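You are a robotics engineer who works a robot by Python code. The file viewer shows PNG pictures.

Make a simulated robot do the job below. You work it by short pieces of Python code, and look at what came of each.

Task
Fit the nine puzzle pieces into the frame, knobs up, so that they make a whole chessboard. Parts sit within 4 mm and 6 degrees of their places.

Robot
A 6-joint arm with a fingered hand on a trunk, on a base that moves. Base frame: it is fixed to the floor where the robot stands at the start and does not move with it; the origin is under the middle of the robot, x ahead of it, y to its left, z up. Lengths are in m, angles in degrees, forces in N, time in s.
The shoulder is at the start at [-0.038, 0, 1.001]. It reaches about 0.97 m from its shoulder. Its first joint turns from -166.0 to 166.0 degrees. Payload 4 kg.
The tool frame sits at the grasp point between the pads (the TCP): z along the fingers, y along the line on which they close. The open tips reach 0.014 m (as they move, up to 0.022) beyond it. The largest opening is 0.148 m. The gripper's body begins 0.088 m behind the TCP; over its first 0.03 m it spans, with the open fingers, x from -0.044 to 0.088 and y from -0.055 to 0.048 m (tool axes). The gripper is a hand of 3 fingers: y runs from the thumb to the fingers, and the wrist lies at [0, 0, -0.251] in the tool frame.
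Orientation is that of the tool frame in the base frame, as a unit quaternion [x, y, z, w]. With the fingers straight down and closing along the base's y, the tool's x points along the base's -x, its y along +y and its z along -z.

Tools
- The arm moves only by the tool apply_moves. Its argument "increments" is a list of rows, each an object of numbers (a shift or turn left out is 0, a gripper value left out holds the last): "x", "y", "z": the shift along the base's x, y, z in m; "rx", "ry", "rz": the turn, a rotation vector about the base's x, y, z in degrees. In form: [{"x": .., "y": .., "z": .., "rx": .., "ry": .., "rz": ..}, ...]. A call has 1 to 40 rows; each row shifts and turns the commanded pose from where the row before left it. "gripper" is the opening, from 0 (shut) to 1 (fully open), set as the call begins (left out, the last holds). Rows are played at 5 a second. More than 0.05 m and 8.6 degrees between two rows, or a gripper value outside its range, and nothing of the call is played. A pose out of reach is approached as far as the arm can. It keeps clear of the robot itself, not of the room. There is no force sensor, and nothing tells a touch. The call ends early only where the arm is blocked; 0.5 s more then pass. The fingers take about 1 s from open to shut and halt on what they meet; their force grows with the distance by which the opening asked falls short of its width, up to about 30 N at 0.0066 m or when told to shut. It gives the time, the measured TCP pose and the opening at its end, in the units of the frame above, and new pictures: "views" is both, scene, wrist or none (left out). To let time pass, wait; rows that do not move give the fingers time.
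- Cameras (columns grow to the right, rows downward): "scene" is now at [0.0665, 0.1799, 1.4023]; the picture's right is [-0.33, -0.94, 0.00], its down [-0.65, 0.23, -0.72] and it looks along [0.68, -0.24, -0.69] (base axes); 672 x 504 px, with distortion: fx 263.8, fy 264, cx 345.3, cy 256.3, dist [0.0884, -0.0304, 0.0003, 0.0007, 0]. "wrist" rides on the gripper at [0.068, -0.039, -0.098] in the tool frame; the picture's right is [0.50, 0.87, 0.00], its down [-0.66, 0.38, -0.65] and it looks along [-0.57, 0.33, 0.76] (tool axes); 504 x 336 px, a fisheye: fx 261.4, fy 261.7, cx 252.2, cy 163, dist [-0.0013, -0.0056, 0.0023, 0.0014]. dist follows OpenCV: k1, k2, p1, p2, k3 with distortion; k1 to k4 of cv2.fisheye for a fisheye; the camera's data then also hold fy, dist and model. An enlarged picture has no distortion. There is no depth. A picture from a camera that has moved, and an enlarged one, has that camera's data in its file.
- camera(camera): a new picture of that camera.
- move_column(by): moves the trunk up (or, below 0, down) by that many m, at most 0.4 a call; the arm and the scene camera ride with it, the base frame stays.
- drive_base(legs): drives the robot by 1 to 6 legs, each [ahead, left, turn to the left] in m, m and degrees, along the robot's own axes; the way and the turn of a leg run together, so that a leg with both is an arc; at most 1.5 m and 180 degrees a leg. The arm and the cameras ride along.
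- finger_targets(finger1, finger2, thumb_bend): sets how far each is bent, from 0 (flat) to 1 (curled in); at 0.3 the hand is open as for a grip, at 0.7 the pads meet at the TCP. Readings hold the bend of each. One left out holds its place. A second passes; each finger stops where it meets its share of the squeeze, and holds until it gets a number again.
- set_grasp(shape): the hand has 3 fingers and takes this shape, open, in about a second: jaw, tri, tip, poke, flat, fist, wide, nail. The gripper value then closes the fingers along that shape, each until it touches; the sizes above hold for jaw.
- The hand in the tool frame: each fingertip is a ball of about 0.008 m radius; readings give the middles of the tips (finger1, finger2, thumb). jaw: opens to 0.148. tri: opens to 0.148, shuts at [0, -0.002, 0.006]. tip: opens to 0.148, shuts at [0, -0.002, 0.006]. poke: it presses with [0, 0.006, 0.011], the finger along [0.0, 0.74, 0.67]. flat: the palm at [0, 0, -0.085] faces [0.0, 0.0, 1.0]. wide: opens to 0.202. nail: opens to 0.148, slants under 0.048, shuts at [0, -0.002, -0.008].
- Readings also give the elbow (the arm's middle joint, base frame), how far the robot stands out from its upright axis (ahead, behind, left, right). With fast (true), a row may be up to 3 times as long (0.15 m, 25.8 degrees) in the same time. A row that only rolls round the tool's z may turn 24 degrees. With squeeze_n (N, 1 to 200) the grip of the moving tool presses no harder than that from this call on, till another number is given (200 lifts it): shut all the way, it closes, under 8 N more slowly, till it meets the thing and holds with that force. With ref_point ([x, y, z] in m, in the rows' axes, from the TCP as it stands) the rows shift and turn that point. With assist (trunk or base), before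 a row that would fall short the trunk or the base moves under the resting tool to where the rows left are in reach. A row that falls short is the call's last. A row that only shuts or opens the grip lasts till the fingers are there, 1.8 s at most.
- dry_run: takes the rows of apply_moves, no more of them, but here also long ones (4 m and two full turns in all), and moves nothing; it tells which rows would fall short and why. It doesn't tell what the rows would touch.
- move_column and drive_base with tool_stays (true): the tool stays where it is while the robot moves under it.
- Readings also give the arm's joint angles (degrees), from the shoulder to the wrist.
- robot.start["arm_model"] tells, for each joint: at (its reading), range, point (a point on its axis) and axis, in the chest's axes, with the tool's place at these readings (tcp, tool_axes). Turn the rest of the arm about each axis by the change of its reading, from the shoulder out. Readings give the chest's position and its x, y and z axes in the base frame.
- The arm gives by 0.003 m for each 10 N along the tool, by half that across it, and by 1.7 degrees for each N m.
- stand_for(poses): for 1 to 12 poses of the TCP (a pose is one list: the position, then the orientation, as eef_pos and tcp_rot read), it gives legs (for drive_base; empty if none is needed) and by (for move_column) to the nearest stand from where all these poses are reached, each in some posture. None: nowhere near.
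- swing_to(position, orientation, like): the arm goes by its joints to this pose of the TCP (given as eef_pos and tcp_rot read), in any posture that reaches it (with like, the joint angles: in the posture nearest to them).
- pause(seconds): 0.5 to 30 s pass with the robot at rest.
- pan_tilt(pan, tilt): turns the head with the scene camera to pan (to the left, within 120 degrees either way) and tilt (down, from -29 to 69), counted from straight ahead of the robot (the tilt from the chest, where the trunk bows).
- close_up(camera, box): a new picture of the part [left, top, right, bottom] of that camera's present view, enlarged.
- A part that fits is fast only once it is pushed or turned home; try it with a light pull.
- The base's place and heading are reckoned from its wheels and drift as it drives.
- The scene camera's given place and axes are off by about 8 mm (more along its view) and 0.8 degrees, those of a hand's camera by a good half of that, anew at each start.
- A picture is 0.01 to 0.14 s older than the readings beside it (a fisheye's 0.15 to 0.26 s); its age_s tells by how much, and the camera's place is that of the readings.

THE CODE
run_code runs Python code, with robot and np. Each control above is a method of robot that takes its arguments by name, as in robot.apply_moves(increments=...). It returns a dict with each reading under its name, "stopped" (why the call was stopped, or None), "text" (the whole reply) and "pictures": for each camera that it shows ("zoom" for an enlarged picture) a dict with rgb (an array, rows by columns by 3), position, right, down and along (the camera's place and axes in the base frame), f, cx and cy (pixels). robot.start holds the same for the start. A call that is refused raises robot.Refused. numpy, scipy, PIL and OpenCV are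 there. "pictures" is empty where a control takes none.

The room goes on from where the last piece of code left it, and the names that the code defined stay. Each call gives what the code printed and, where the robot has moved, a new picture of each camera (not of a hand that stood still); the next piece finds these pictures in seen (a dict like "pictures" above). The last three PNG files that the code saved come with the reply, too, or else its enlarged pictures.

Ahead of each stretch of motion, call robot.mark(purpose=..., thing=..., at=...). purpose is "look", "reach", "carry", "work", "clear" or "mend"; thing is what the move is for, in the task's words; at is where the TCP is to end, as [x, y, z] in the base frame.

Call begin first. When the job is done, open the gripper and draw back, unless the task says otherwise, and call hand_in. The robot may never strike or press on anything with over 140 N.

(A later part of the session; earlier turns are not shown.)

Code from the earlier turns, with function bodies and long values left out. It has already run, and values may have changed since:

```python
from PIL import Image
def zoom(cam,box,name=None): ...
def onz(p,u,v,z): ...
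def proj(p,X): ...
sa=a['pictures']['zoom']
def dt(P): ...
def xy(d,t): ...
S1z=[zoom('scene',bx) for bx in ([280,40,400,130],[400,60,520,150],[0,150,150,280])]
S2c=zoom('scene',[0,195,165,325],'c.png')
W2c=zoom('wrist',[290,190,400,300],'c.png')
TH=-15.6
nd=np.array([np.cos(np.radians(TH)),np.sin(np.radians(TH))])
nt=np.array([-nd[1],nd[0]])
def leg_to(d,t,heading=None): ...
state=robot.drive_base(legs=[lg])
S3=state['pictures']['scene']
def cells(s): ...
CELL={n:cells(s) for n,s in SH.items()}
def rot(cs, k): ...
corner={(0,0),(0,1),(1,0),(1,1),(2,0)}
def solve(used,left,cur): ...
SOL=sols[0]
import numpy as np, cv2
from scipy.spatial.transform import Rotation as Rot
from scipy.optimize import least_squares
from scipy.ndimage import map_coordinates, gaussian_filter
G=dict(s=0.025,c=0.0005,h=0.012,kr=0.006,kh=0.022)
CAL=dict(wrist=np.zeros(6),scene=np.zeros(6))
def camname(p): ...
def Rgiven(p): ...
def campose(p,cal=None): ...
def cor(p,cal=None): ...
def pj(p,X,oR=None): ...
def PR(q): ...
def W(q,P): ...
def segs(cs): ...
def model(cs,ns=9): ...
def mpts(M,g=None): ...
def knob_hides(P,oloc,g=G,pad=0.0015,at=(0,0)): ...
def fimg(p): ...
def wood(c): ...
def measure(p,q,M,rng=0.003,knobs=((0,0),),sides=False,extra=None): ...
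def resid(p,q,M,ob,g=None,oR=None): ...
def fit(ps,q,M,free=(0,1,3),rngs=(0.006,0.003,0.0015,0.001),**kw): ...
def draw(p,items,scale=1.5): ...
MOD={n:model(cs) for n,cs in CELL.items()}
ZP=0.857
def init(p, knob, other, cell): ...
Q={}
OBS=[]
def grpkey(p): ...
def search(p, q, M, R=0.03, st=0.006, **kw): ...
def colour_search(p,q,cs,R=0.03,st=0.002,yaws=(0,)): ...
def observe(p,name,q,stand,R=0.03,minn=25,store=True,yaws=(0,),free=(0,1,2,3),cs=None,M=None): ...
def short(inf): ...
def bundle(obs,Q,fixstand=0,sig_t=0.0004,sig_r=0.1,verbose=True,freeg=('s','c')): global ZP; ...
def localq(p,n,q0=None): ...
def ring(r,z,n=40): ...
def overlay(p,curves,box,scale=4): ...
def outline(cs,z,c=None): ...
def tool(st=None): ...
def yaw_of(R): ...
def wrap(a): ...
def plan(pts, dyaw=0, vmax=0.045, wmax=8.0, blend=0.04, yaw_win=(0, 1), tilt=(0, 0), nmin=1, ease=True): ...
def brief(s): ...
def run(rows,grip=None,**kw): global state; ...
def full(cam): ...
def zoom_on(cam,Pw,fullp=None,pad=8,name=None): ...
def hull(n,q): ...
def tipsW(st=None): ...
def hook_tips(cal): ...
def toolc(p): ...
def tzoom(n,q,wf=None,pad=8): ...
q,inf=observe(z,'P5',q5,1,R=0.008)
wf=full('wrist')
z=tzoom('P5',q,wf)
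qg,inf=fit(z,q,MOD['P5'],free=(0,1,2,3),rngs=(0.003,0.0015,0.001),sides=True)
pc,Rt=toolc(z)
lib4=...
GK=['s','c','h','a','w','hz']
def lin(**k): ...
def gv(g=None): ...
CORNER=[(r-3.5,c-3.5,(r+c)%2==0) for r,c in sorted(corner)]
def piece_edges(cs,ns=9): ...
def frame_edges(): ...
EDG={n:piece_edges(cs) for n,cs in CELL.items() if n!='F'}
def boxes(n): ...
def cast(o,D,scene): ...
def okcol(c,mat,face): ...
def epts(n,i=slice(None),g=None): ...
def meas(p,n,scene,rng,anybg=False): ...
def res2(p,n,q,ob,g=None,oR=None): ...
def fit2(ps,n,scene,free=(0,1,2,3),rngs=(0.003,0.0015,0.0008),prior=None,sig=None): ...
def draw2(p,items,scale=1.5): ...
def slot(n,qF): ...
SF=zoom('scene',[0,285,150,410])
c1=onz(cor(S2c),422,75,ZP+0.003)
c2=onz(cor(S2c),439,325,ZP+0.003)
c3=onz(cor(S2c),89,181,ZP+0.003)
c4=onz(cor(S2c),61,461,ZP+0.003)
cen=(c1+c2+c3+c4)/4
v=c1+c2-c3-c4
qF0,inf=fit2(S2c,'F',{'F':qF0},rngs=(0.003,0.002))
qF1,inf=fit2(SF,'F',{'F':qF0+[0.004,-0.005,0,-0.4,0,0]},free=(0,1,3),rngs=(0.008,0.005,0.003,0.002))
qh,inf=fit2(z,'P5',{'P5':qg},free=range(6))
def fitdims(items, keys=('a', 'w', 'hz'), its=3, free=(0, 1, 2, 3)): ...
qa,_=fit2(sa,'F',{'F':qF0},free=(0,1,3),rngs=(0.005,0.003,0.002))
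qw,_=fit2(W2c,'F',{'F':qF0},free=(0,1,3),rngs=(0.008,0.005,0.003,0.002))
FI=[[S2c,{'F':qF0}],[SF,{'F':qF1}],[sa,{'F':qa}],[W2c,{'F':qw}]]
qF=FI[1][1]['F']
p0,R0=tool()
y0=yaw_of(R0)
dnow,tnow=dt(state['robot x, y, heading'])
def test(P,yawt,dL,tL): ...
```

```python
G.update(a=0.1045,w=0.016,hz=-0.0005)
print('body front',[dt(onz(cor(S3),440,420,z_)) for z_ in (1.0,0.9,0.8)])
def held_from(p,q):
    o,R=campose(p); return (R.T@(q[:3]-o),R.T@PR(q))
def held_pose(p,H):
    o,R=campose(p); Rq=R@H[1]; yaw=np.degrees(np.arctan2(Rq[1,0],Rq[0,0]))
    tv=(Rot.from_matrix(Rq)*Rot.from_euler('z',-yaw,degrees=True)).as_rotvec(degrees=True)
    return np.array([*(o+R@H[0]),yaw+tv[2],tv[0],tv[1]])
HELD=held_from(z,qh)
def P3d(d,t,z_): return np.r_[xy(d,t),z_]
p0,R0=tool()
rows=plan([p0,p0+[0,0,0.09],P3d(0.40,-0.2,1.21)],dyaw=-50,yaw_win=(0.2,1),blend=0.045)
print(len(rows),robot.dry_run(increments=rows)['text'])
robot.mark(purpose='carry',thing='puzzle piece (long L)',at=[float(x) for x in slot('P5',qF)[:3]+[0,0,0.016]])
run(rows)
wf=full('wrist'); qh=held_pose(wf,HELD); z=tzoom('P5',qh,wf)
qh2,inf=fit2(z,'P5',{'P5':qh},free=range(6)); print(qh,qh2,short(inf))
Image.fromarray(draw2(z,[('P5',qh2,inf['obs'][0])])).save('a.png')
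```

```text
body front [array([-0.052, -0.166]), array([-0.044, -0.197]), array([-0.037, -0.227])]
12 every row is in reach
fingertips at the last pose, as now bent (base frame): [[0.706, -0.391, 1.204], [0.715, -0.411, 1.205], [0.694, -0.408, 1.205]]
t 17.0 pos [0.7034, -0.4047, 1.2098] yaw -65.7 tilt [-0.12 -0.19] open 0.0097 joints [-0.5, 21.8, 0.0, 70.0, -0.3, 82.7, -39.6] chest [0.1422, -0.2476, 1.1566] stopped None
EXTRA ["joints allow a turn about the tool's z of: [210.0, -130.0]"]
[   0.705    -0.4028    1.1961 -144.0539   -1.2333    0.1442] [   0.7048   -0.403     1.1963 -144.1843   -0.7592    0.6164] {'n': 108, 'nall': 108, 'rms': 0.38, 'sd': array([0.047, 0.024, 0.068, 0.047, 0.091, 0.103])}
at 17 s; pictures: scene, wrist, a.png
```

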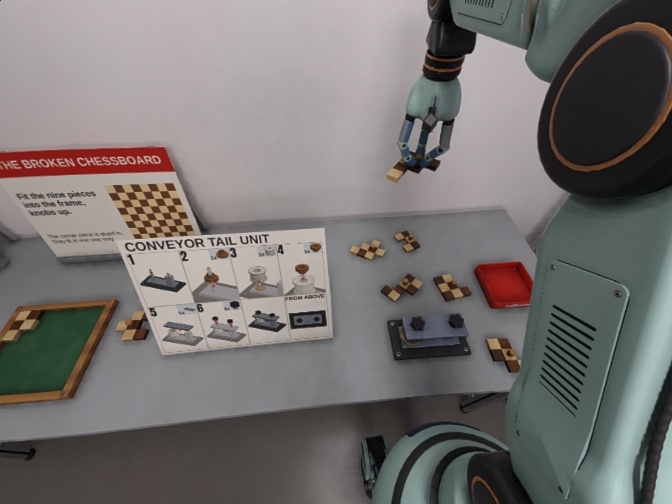

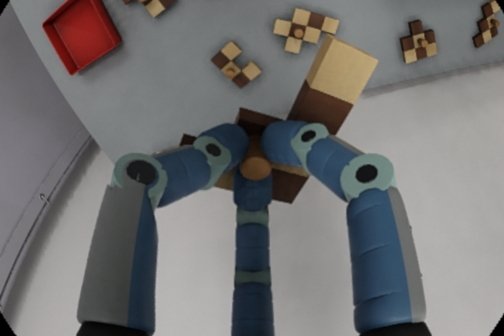

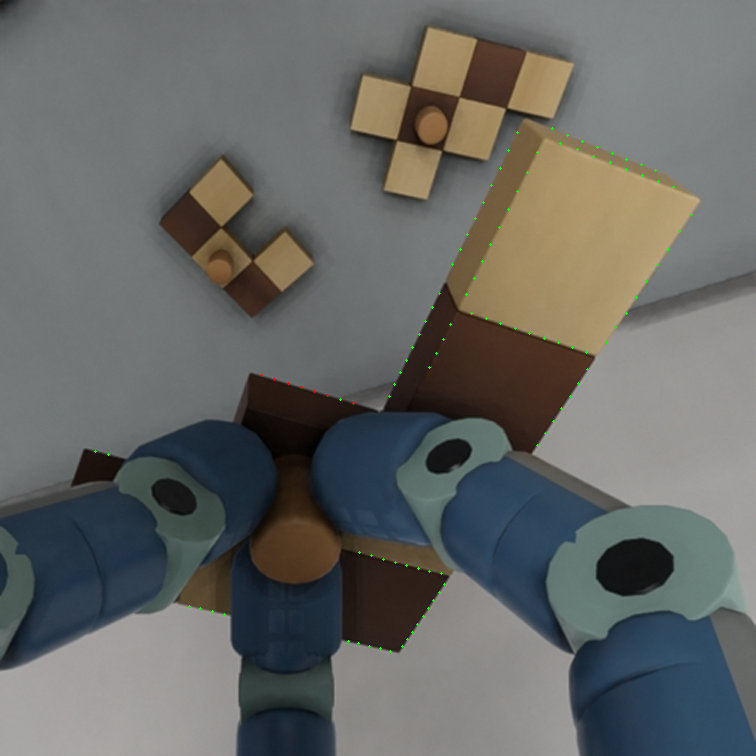

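```python
HELD=held_from(z,qh2)
OBS=[o for o in OBS if o['grp']!=grpkey(z)]
for n in ('P4','P3','P2'):
    zz=tzoom(n,Q[n],wf); q_,inf=observe(zz,n,Q[n],1,R=0.012); print(n,q_,short(inf))
ap,gq=bundle(OBS,Q,fixstand=1,sig_t=0.0007,verbose=1)
calold=CAL['wrist'].copy(); ap(); G['s']=0.026; G['c']=0.0005
lg=leg_to(-0.13,0.195); lg[2]=0.0; print(lg)
state=robot.drive_base(legs=[lg]); brief(state); print(state['robot x, y, heading'],dt(state['robot x, y, heading']))
sf=state['pictures']['scene']
def fhull(qF): b=G['a']+G['w']; return W(qF,[[b,b,0],[-b,b,0],[b,-b,0],[-b,-b,0]])
zs=zoom_on('scene',fhull(qF),sf,pad=12)
qF2,inf=fit2(zs,'F',{'F':qF},free=(0,1,3),rngs=(0.012,0.008,0.005,0.003)); qF2,inf=fit2(zs,'F',{'F':qF2},rngs=(0.002,0.002)); print(qF,qF2,short(inf))
Image.fromarray(draw2(zs,[('F',qF2,inf['obs'][0])])).save('a.png')
```

```text
P4 None {'n': 78, 'nall': 81, 'rms': 0.65, 'sd': array([0.17 , 0.185, 0.602, 0.091]), 'sc': 1.0}
P3 [  0.7536  -0.3496   0.8664 223.053    0.       0.    ] {'n': 123, 'nall': 124, 'rms': 0.43, 'sd': array([0.15 , 0.039, 0.439, 0.034]), 'sc': 0.98}
P2 [  0.8812  -0.1459   0.8645 -99.8912   0.       0.    ] {'n': 111, 'nall': 111, 'rms': 0.36, 'sd': array([0.185, 0.156, 0.303, 0.041]), 'sc': 0.97}
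rms px 0.274
g [26.13  0.55] +- [0.04 0.02]
z [860.25] +- [1.46]
zf [0.] +- [5.]
wrist [-1.25 -2.76  2.49  0.09  0.23 -0.26] +- [0.37 0.68 1.46 0.05 0.08 0.09]
scene [ 2.85  1.68 -3.1   0.74 -0.39 -0.33] +- [1.16 0.86 1.56 0.05 0.08 0.1 ]
('st', 0) [-1.07  5.4   0.46] +- [0.95 1.   0.06]
[0.008635740892982757, 0.39187512974991395, 0.0]
t 21.2 pos [0.8206, -0.0179, 1.2095] yaw -65.8 tilt [-0.22 -0.13] open 0.0097 joints [-0.5, 21.8, 0.0, 69.9, -0.2, 82.7, -39.7] chest [0.2594, 0.1408, 1.1554] stopped None
[0.3043, 0.1282, -16.0] [-0.129  0.205]
[   0.7589    0.5341    0.8673 -105.8066    0.        0.    ] [   0.7586    0.5358    0.8679 -105.7896    0.        0.    ] {'n': 547, 'nall': 547, 'rms': 0.31, 'sd': array([0.043, 0.033, 0.076, 0.011])}
at 21 s; pictures: scene, wrist, a.png
```

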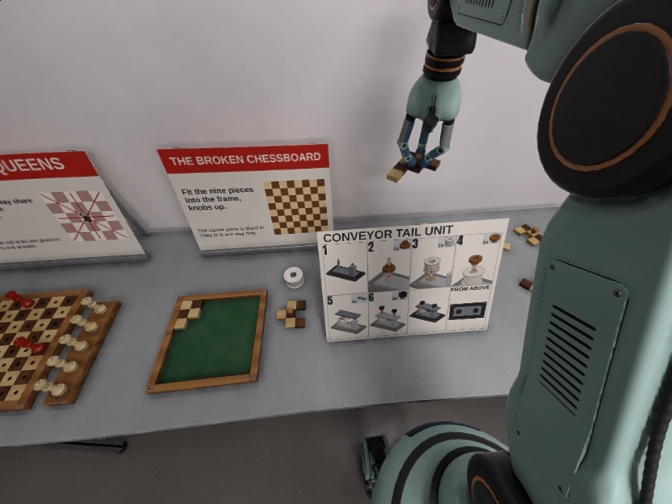

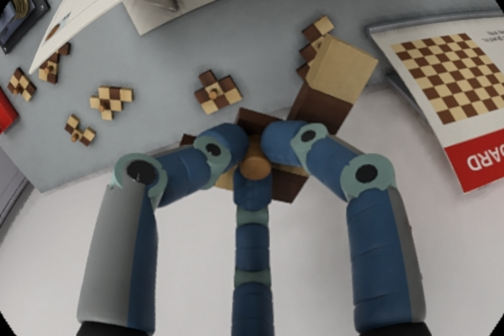

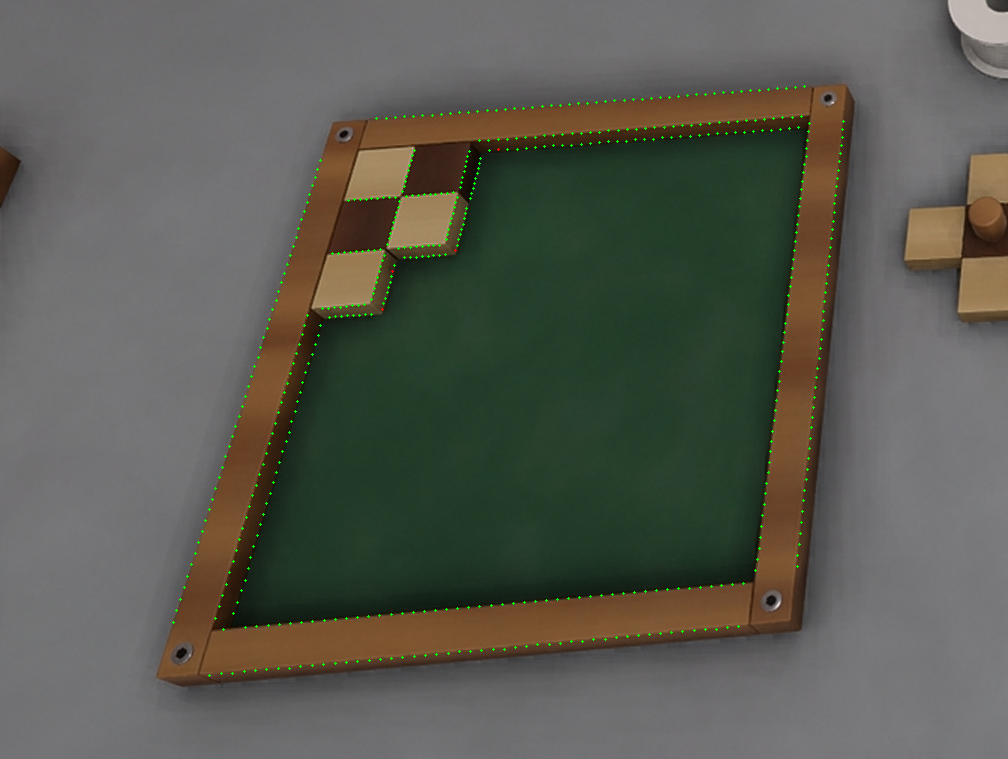

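```python
lib5=r'''
PLACED={}   # name -> pose in the frame's axes
def rel(qF,q):
    R=PR(qF).T@PR(q); yaw=np.degrees(np.arctan2(R[1,0],R[0,0])); tv=(Rot.from_matrix(R)*Rot.from_euler('z',-yaw,degrees=True)).as_rotvec(degrees=True)
    return np.array([*(PR(qF).T@(q[:3]-qF[:3])),yaw+tv[2],tv[0],tv[1]])
def absq(qF,r):
    R=PR(qF)@PR(r); yaw=np.degrees(np.arctan2(R[1,0],R[0,0])); tv=(Rot.from_matrix(R)*Rot.from_euler('z',-yaw,degrees=True)).as_rotvec(degrees=True)
    return np.array([*W(qF,r[:3])[0],yaw+tv[2],tv[0],tv[1]])
def nominal(n): return slot(n,np.zeros(6))
def scene_of(qF,**more):
    sc={'F':qF}; sc.update({n:absq(qF,r) for n,r in PLACED.items()}); sc.update(more); return sc
def tiles(wf,qF):
    g=np.linspace(-0.12,0.12,25); P=W(qF,[[x,y,0] for x in g for y in g]); u=proj(cor(wf),P); out=[]
    for l in (10,130,250,370):
        for t in (0,112,214):
            if ((u[:,0]>l)&(u[:,0]<l+124)&(u[:,1]>t)&(u[:,1]<t+122)).sum()>=4:
                p=zoom('wrist',[l,t,l+124,t+122]); p['cam']='wrist'; out.append(p)
    return out
def errtxt(n,r):
    e=r-nominal(n); return 'dx %.2f dy %.2f z %.2f mm, yaw %.2f, tilt %.2f %.2f'%(e[0]*1e3,e[1]*1e3,e[2]*1e3,wrap(e[3]),e[4],e[5])
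def look_place(n,coarse=False,name='a.png',neigh=True):
    global qF,HELD,LAST
    wf=full('wrist'); qh=held_pose(wf,HELD); zp=tzoom(n,qh,wf); T=tiles(wf,qF)
    q=qF.copy(); q[4:]=0
    if coarse: q,inf=fit2(T,'F',scene_of(q,**{n:qh}),free=(0,1,3),rngs=(0.007,0.005,0.003))
    for rg in (0.003,0.0015,0.0008): q,inf=fit2(T,'F',scene_of(q,**{n:qh}),free=range(6),rngs=(rg,),sig=(5,5,5,1,0.1,0.1),prior=np.r_[q[:4],0,0])
    print('frame',q,short(inf)); qF=q; fo=inf['obs']
    q2,inf2=fit2(zp,n,scene_of(qF,**{n:qh}),free=range(6),rngs=(0.002,0.001,0.0006),sig=(0.5,0.5,0.3,1,0.5,0.5))
    print('held',short(inf2),'moved in hand',(rel(qh,q2)*[1e3,1e3,1e3,1,1,1]).round(2)); HELD=held_from(zp,q2)
    r=rel(qF,q2); print(n,'vs slot:',errtxt(n,r))
    LAST=dict(wf=wf,zp=zp,T=T,q=q2,r=r,fo=fo,n=n)
    if neigh:
        for m in PLACED:
            sc=scene_of(qF,**{n:q2}); qm,im_=fit2(T,m,sc,free=(0,1,3),rngs=(0.0012,0.0007))
            if im_['n']>=40: print('  ',m,errtxt(m,rel(qF,qm)),im_['n'],im_['sd'])
    A=draw2(zp,[(n,q2,inf2['obs'][0])],1.5)
    big=cv2.resize(wf['rgb'],None,fx=2.25,fy=2.25,interpolation=cv2.INTER_CUBIC)
    for p,ob in zip(T,fo):
        if len(ob):
            e=res2(p,'F',qF,ob)
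            for (x,y),e_ in zip(proj(cor(wf),W(qF,epts('F',ob[:,0].astype(int)))),e): cv2.circle(big,(int((x+.5)*2.25),int((y+.5)*2.25)),1,(0,255,0) if abs(e_)<1.2 else (255,0,0),-1)
    Image.fromarray(np.hstack([A,big])).save(name)
    return r
def to_slot(n,above,off=(0,0,0),level=False):
    # shift and turn that bring the held piece's top to 'above' over its seat
    q=LAST['q']; r=nominal(n); r[:2]+=off[:2]; r[3]+=off[2]; r[2]=above; tg=absq(qF,r)
    mid=W(q,[0,0,-G['h']/2])[0]; d=W(tg,[0,0,-G['h']/2])[0]-mid
    return d,wrap(tg[3]-q[3]),(tg[4]-q[4],tg[5]-q[5])
'''
open('lib5.py','w').write(lib5); exec(lib5)
qF=qF2
wf=full('wrist'); qh=held_pose(wf,HELD); pc,Rt=toolc(wf); sl=slot('P5',qF)
dy=wrap(sl[3]-qh[3]); off=Rot.from_euler('z',dy,degrees=True).apply(qh[:3]-pc); print(dy,off)
tg=sl[:3]+[0,0,0.012+0.025]-off; d_,t_=dt(tg)
rows=plan([pc,P3d(d_+0.02,t_-0.04,1.21),tg+[0,0,0.1],tg],dyaw=dy,yaw_win=(0,0.8),blend=0.1)
print(len(rows),robot.dry_run(increments=rows)['text'])
```

```text
-51.734710231138706 [ 0.0014 -0.0025 -0.0165]
18 every row is in reach
fingertips at the last pose, as now bent (base frame): [[0.814, 0.465, 0.916], [0.803, 0.446, 0.916], [0.793, 0.463, 0.916]]
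at 21 s; pictures: scene, wrist
```

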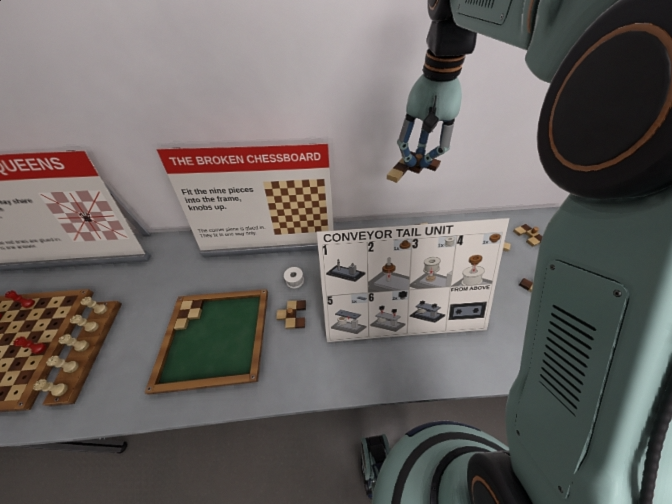

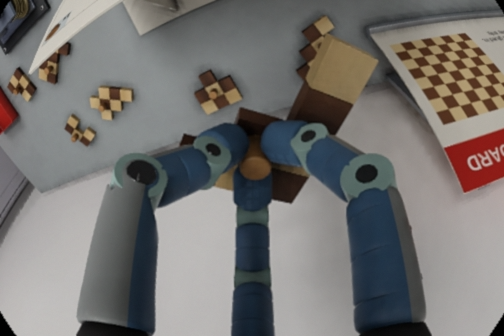

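```python
Q2={}
for n in ('P2','P3','P4','P7'):
    zz=tzoom(n,Q[n],wf); q_,inf=observe(zz,n,Q[n],2,R=0.012); print(n,q_,Q[n],short(inf)); Q2[n]=q_
zz=zoom_on('scene',hull('P1',Q['P1']),sf,pad=20); q_,inf=observe(zz,'P1',Q['P1'],2,R=0.012); print(q_,Q['P1'],short(inf)); Q2['P1']=q_
robot.mark(purpose='carry',thing='puzzle piece (long L)',at=[float(x) for x in tg-[0,0,0.037]])
run(rows)
r=look_place('P5',coarse=True)
```

```text
P2 [  0.8825  -0.1481   0.859  -99.7157   0.       0.    ] [  0.8827  -0.1449   0.8602 -99.6001   0.       0.    ] {'n': 106, 'nall': 117, 'rms': 0.39, 'sd': array([0.098, 0.134, 0.297, 0.04 ]), 'sc': 1.0}
P3 [  0.7555  -0.3504   0.8606 223.1744   0.       0.    ] [  0.7562  -0.3497   0.8602 223.3685   0.       0.    ] {'n': 104, 'nall': 106, 'rms': 0.37, 'sd': array([0.027, 0.267, 0.307, 0.041]), 'sc': 1.0}
P4 [  0.7508  -0.4862   0.8593 276.869    0.       0.    ] [  0.7517  -0.4848   0.8602 276.899    0.       0.    ] {'n': 79, 'nall': 79, 'rms': 0.32, 'sd': array([0.025, 0.329, 0.281, 0.041]), 'sc': 0.96}
P7 [  0.5504  -0.5131   0.8595 -94.5883   0.       0.    ] [  0.5513  -0.5123   0.8602 -94.4088   0.       0.    ] {'n': 119, 'nall': 119, 'rms': 0.35, 'sd': array([0.251, 0.57 , 0.465, 0.042]), 'sc': 1.0}
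[   0.7464    0.3404    0.8608 -107.5406    0.        0.    ] [   0.7463    0.3402    0.8602 -107.4415    0.        0.    ] {'n': 100, 'nall': 100, 'rms': 0.25, 'sd': array([0.275, 0.032, 0.517, 0.038]), 'sc': 1.0}
t 25.2 pos [0.8049, 0.4579, 0.9212] yaw -117.7 tilt [ 0.06 -0.1 ] open 0.0104 joints [-48.6, 47.5, 0.0, 77.2, -5.5, 51.7, 63.5] chest [0.2601, 0.1421, 1.1556] stopped None
EXTRA ["joints allow a turn about the tool's z of: [110.0, -230.0]"]
frame [   0.763     0.5302    0.8569 -105.7728    0.2282   -0.1643] {'n': 167, 'nall': 171, 'rms': 0.29, 'sd': array([0.064, 0.168, 0.168, 0.038, 0.043, 0.046])}
held {'n': 98, 'nall': 98, 'rms': 0.34, 'sd': array([0.036, 0.036, 0.066, 0.043, 0.066, 0.121])} moved in hand [-0.04 -0.1   0.35  1.07 -0.39  0.39]
P5 vs slot: dx -6.31 dy -3.22 z 47.59 mm, yaw 0.82, tilt -0.41 -0.20
at 25 s; pictures: scene, wrist, a.png
```

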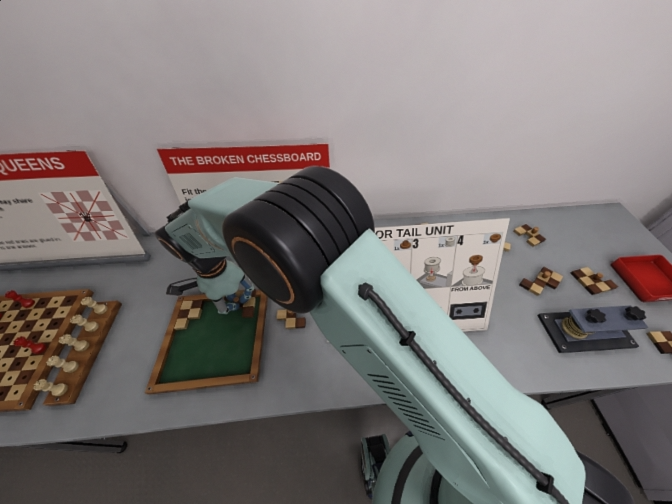

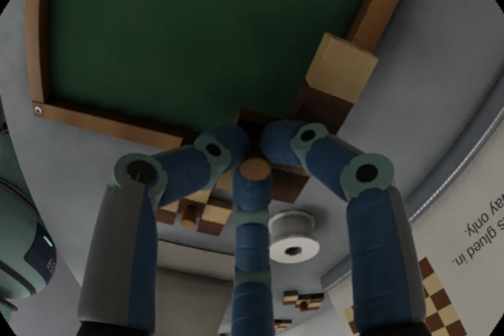

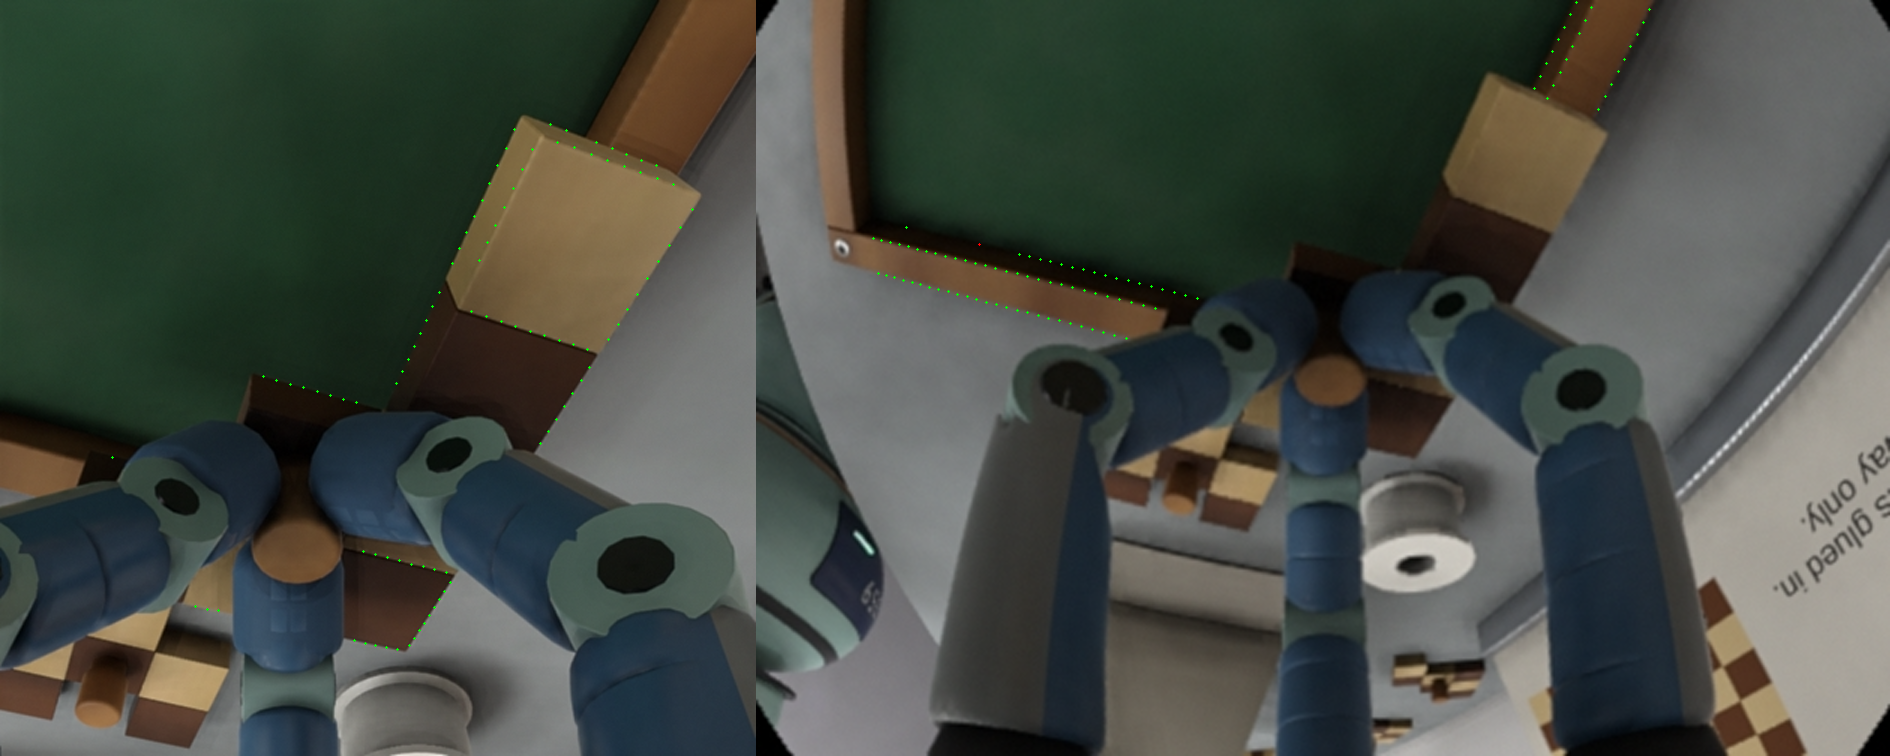

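```python
T=LAST['T']; print(len(T))
def mosaic(T,items_fn,k=3,sc=1.0):
    ims=[items_fn(p) for p in T]
    while len(ims)%k: ims.append(np.zeros_like(ims[0]))
    return np.vstack([np.hstack(ims[i:i+k]) for i in range(0,len(ims),k)])
def showmodel(p,n,q):
    im=p['rgb'].copy()
    Pw=W(q,epts(n)); o,R=campose(p)
    for x,y in pj(p,Pw[((Pw-o)@R[:,2])>0.02]):
        if abs(x)<2000 and abs(y)<2000: cv2.circle(im,(int(x+.5),int(y+.5)),1,(255,255,0),-1)
    return im
Image.fromarray(mosaic(T[:6],lambda p:showmodel(p,'F',qF))).save('a.png')
q=qF2.copy()
for rg in (0.012,0.008,0.005,0.003,0.002,0.001):
    q,inf=fit2(T,'F',scene_of(q,P5=LAST['q']),free=(0,1,3) if rg>0.006 else (0,1,2,3),rngs=(rg,)); print(q,short(inf),[len(o) for o in inf['obs']])
Image.fromarray(mosaic(T[:6],lambda p:showmodel(p,'F',q))).save('b.png')
```

```text
7
[   0.7642    0.5419    0.8679 -102.2467    0.        0.    ] {'n': 37, 'nall': 189, 'rms': 0.9, 'sd': array([0.052, 0.059, 0.05 ])} [85, 47, 0, 22, 11, 0, 24]
[   0.7649    0.5435    0.8679 -100.9865    0.        0.    ] {'n': 42, 'nall': 201, 'rms': 0.86, 'sd': array([0.048, 0.07 , 0.048])} [98, 39, 2, 22, 11, 1, 28]
[   0.7637    0.533     0.8607 -106.1766    0.        0.    ] {'n': 205, 'nall': 223, 'rms': 0.67, 'sd': array([0.032, 0.101, 0.054, 0.057])} [98, 45, 7, 21, 16, 5, 31]
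[   0.7626    0.5334    0.8598 -105.8389    0.        0.    ] {'n': 237, 'nall': 246, 'rms': 0.63, 'sd': array([0.027, 0.04 , 0.034, 0.025])} [111, 43, 6, 29, 16, 0, 41]
[   0.7626    0.5334    0.8598 -105.8441    0.        0.    ] {'n': 244, 'nall': 252, 'rms': 0.63, 'sd': array([0.027, 0.039, 0.033, 0.024])} [112, 45, 7, 30, 17, 0, 41]
[   0.7626    0.5334    0.8598 -105.8383    0.        0.    ] {'n': 254, 'nall': 257, 'rms': 0.65, 'sd': array([0.027, 0.04 , 0.034, 0.025])} [112, 45, 9, 30, 17, 0, 44]
at 25 s; pictures: a.png, b.png
```

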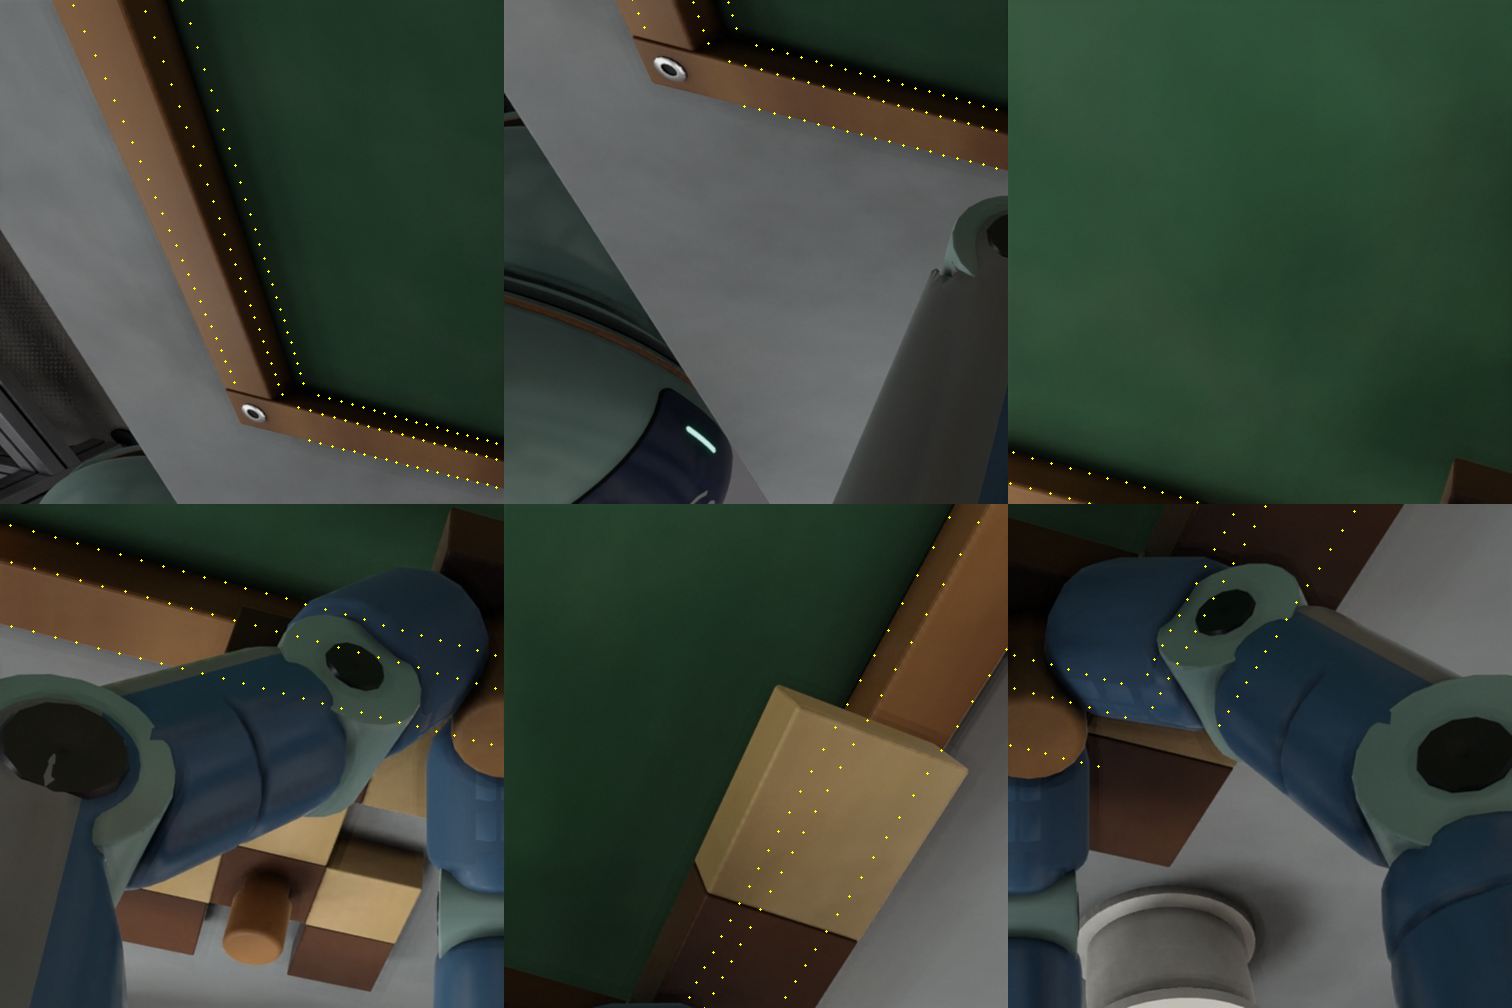

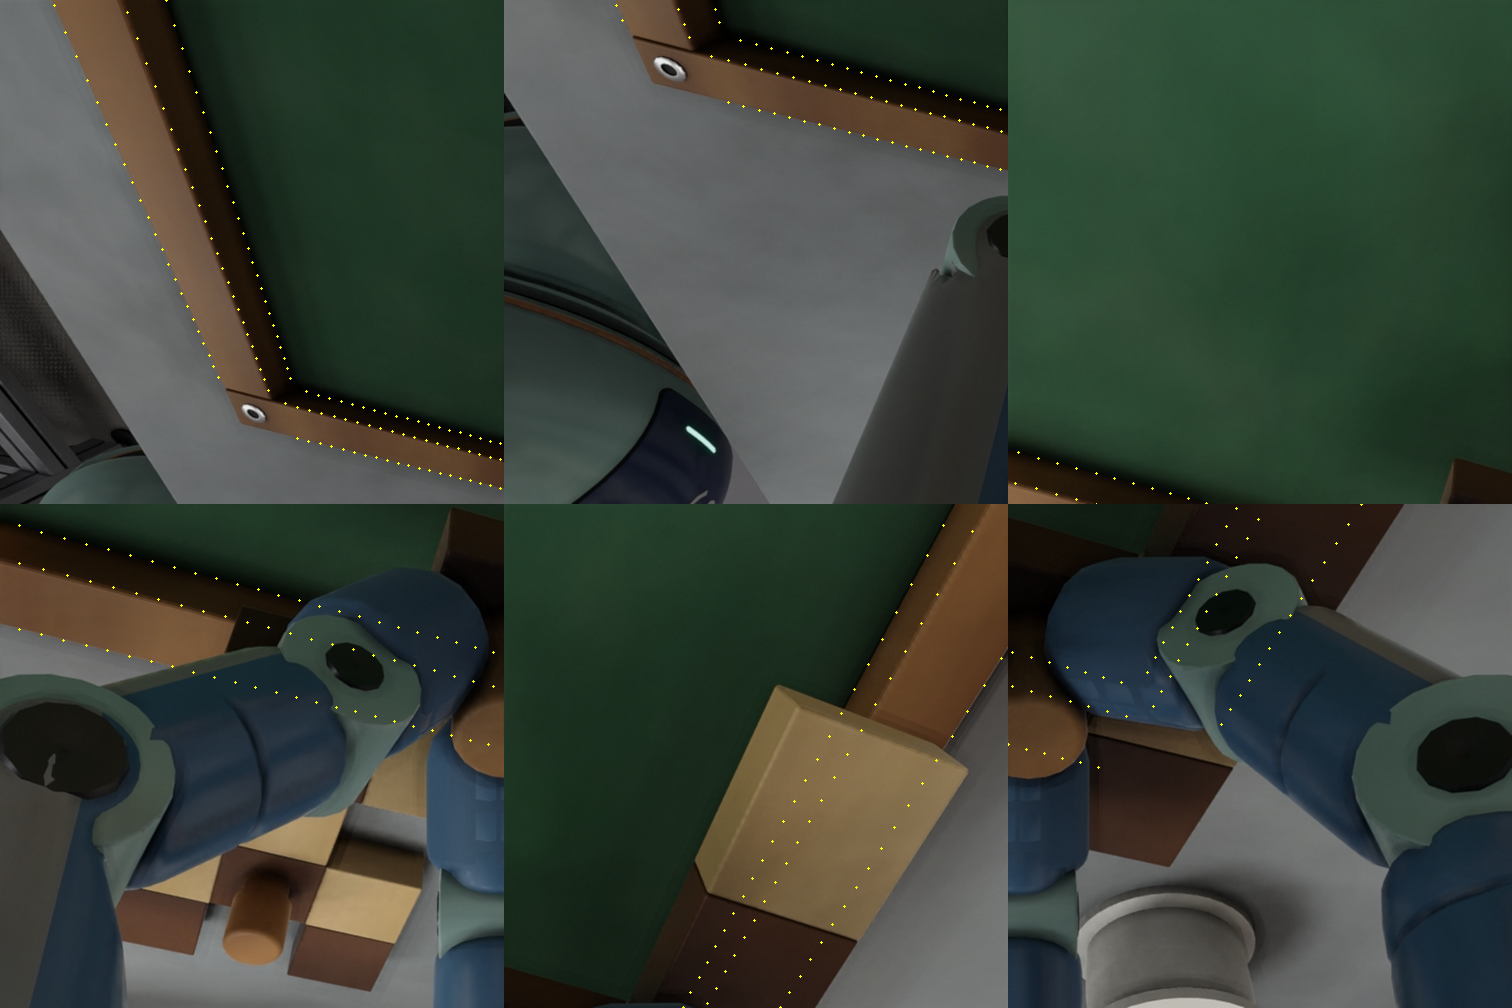

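```python
qFw=q.copy()
lib4=lib4.replace("GK=['s','c','h','a','w','hz']","G.setdefault('o',0.0); GK=['s','c','h','a','w','hz','o']")
lib4=lib4.replace("A,T=piece_edges(CORNER); A=list(A)","A,T=piece_edges(CORNER); A=A+np.array([lin(o=-1),lin(o=1),lin()]); A=list(A)")
lib4=lib4.replace("    if n=='F':\n        a,w,z","    if n=='F':\n        B=[list(np.array(b_)+G['o']*np.array([-1,1,0,-1,1,0,0])) for b_ in B]\n        a,w,z")
open('lib4.py','w').write(lib4); exec(lib4)
zs2=zoom_on('scene',np.vstack([fhull(qF2),hull('P1',Q['P1'])]),pad=4)
zc=zoom_on('scene',W(qF2,[[-0.125,0.125,0],[-0.02,0.125,0],[-0.125,0.0,0],[-0.02,0,0]]),pad=2,name='a.png')
wp1=tzoom('P1',Q2['P1'],LAST['wf'])
VV=[([sa],FI[2][1]['F'],[sa]),([S2c],FI[0][1]['F'],[S2c]),([S1z[2]],FI[0][1]['F'],[S1z[2]]),([SF],FI[1][1]['F'],[SF]),([zs],qF2,[zz]),(T,qFw,[wp1])]
DATA=[]
for ps,q0,pp in VV:
    more={'P5':LAST['q']} if ps is T else {}
    q0,inf=fit2(ps,'F',dict(F=q0,**more),free=(0,1,3),rngs=(0.004,0.003)) if ps is not T else (q0,None)
    q0,inf=fit2(ps,'F',dict(F=q0,**more),rngs=(0.002,0.0015))
    q1,_=colour_search(pp[0],Q2['P1'],CELL['P1'],0.015)
    q1,i1=fit2(pp,'P1',dict(P1=q1,**more),free=(0,1,3),rngs=(0.004,0.003)); q1,i1=fit2(pp,'P1',dict(P1=q1,**more),rngs=(0.002,0.0012))
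    print(q0,inf['n'],inf['rms'],q1,i1['n'],i1['rms'],i1['sd'])
    DATA.append((ps,inf['obs'],pp,i1['obs']))
def ba2(keys):
    k=len(keys)
    def f(x):
        g=dict(G); g.update({kk:G[kk]+v/1000 for kk,v in zip(keys,x)}); out=[]
        qf=qFw+np.r_[x[k:k+3]/1000,x[k+3],0,0]; qp=Q2['P1']+np.r_[x[k+4:k+7]/1000,x[k+7],0,0]
        for i,(ps,ob,pp,ob1) in enumerate(DATA):
            v=x[k+8+6*i:k+14+6*i]
            def oR(p): o,R=campose(p); return o+v[:3]/1000,Rot.from_rotvec(np.radians(v[3:])).as_matrix()@R
            out+=[res2(p,'F',qf,o_,g,oR(p)) for p,o_ in zip(ps,ob)]+[res2(p,'P1',qp,o_,g,oR(p)) for p,o_ in zip(pp,ob1)]
            out.append(v/np.array([8,8,2,0.15,0.15,0.6]))
        return np.concatenate(out)
    s1=least_squares(f,np.zeros(k+8+6*len(DATA))); s1=least_squares(f,s1.x,loss='soft_l1',f_scale=0.5); x=s1.x; sd=np.sqrt(np.diag(np.linalg.inv(s1.jac.T@s1.jac)))*0.5
    print({kk:(round(G[kk]*1000+v,2),round(e,2)) for kk,v,e in zip(keys,x,sd)},'zF',qFw[2]+x[k+2]/1000,'zP1',Q2['P1'][2]+x[k+6]/1000,'rms',np.median(np.abs(s1.fun))*1.48)
    print(x[k+8:].reshape(-1,6).round(2))
    return {kk:G[kk]+v/1000 for kk,v in zip(keys,x)}
gg=ba2(['a','w','hz','o','c','h'])
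```

```text
[   0.7527    0.5422    0.866  -105.1771    0.        0.    ] 600 0.31 [   0.7393    0.3456    0.8623 -106.9063    0.        0.    ] 176 0.24 [0.715 0.174 0.58  0.081]
[   0.7519    0.5434    0.8683 -105.1852    0.        0.    ] 546 0.32 [   0.7395    0.3472    0.8637 -106.8284    0.        0.    ] 195 0.22 [0.533 0.132 0.494 0.054]
[   0.7528    0.5434    0.8679 -105.1923    0.        0.    ] 230 0.09 [   0.7409    0.3473    0.8626 -106.8865    0.        0.    ] 195 0.23 [0.435 0.109 0.318 0.047]
[   0.7566    0.5348    0.8674 -105.658     0.        0.    ] 446 0.38 [   0.7436    0.3383    0.8626 -107.4434    0.        0.    ] 164 0.25 [0.326 0.304 0.493 0.053]
[   0.7586    0.5358    0.8679 -105.7902    0.        0.    ] 547 0.31 [   0.7448    0.3401    0.8637 -107.4865    0.        0.    ] 186 0.35 [0.152 0.025 0.305 0.032]
[   0.7626    0.5334    0.8598 -105.8394    0.        0.    ] 253 0.65 [   0.7498    0.3371    0.853  -107.6593    0.        0.    ] 86 0.22 [0.023 0.108 0.078 0.031]
{'a': (np.float64(104.42), np.float64(0.07)), 'w': (np.float64(15.84), np.float64(0.03)), 'hz': (np.float64(-0.09), np.float64(0.06)), 'o': (np.float64(0.25), np.float64(0.07)), 'c': (np.float64(0.35), np.float64(0.02)), 'h': (np.float64(11.41), np.float64(0.05))} zF 0.8680766989161355 zP1 0.8621705961568719 rms 0.20840949895744962
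[[ 1.91 -1.26  0.71  0.1   0.   -0.36]
 [ 2.13 -1.33 -0.27  0.03  0.04 -0.4 ]
 [ 0.81 -0.98 -0.62  0.02 -0.03 -0.42]
 [ 0.3   1.45 -0.97  0.1   0.02  0.04]
 [-1.41 -0.8  -0.09  0.05  0.04  0.22]
 [-6.25  4.01  8.01 -0.14  0.22  0.15]]
at 25 s; pictures: a.png
```

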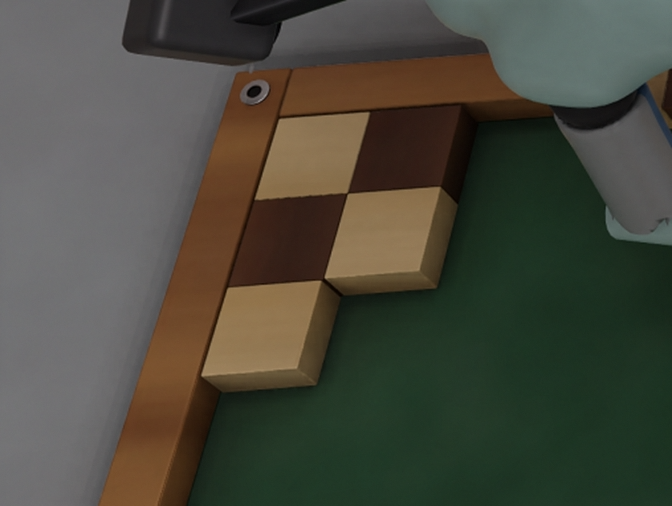

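```python
print(wp1['age_s'],wp1['position'])
state=robot.pause(seconds=0.5); brief(state)
wf=full('wrist'); wp1b=tzoom('P1',Q2['P1'],wf); print(wp1b['age_s'],wp1b['position'])
q1=np.array([0.7498,0.3371,0.853,-107.66,0,0])
q1,i1=fit2(wp1b,'P1',dict(P1=q1,P5=LAST['q']),rngs=(0.005,0.003,0.002,0.0012)); print(q1,short(i1))
zh=zoom('scene',[160,250,290,350],'a.png'); zh['cam']='scene'
qq,inf=fit2(zh,'P5',dict(F=qF2,P5=LAST['q']),rngs=(0.005,0.003,0.002)); print(qq,LAST['q'],short(inf))
im=showmodel(zh,'P5',LAST['q']); Image.fromarray(im).save('a.png')
```

```text
0.249 [0.8022 0.5379 1.0174]
t 25.7 pos [0.8047, 0.458, 0.9216] yaw -117.7 tilt [ 0.06 -0.1 ] open 0.0104 joints [-48.6, 47.4, 0.0, 77.3, -5.5, 51.7, 63.5] chest [0.26, 0.142, 1.1556] stopped None
0.223 [0.8018 0.5379 1.0177]
[   0.7492    0.3382    0.8611 -107.5788    0.        0.    ] {'n': 95, 'nall': 97, 'rms': 0.52, 'sd': array([0.038, 0.205, 0.142, 0.05 ])}
[  0.8024   0.4594   0.9065 165.2423   0.1511   0.2851] [  0.8064   0.4567   0.9043 165.0503   0.1511   0.2851] {'n': 78, 'nall': 80, 'rms': 0.31, 'sd': array([0.307, 0.104, 0.497, 0.065])}
at 26 s; pictures: scene, wrist, a.png
```

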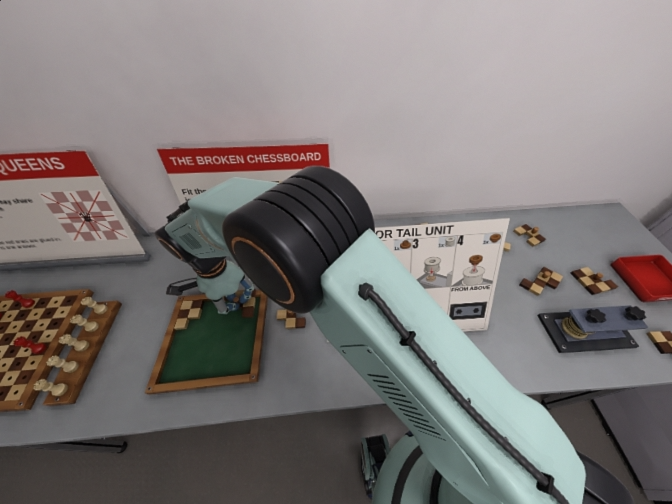

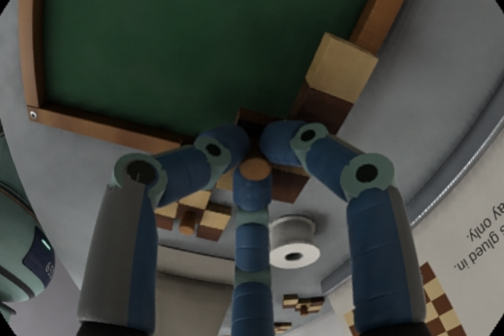

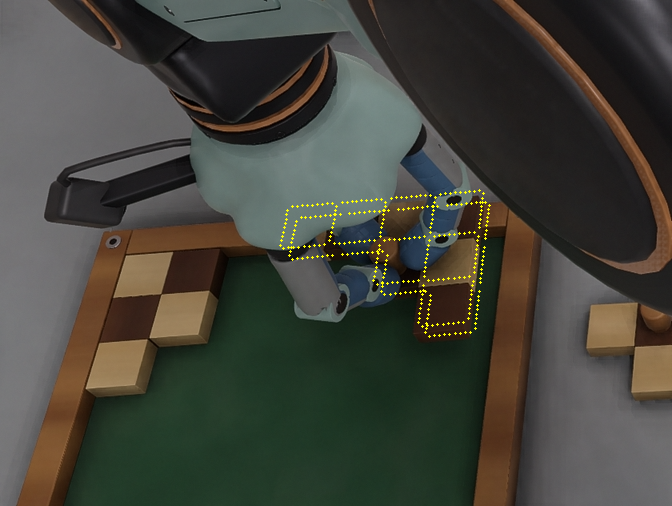

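```python
G.update(a=0.10445,w=0.0159,hz=-0.0001,o=0.0002,c=0.00045,h=0.0118)
lib5=lib5.replace("if coarse: q,inf=fit2(T,'F',scene_of(q,**{n:qh}),free=(0,1,3),rngs=(0.007,0.005,0.003))",
 "if coarse:\n        q,inf=fit2(T,'F',scene_of(q,**{n:qh}),free=(0,1),rngs=(0.005,0.004)); q,inf=fit2(T,'F',scene_of(q,**{n:qh}),rngs=(0.004,0.003),sig=(9,9,1,0.3,1,1))").replace("sig=(5,5,5,1,0.1,0.1)","sig=(5,5,1,1,0.1,0.1)")
lib5=lib5.replace("PLACED={}","#"); PLACED={}
open('lib5.py','w').write(lib5); exec(lib5)
qF=qFw+[0,0,0.008,0,0,0]
r=look_place('P5',coarse=True)
print([len(o) for o in LAST['fo']])
```

```text
frame [   0.7613    0.533     0.8668 -105.7894    0.0714   -0.2497] {'n': 241, 'nall': 248, 'rms': 0.55, 'sd': array([0.078, 0.049, 0.053, 0.021, 0.046, 0.047])}
held {'n': 100, 'nall': 100, 'rms': 0.29, 'sd': array([0.031, 0.031, 0.054, 0.038, 0.058, 0.098])} moved in hand [ 0.04  0.02 -0.08 -0.01  0.01  0.16]
P5 vs slot: dx -3.93 dy -1.03 z 37.58 mm, yaw 0.87, tilt -0.36 -0.03
[111, 49, 4, 24, 16, 0, 44]
at 26 s; pictures: a.png
```

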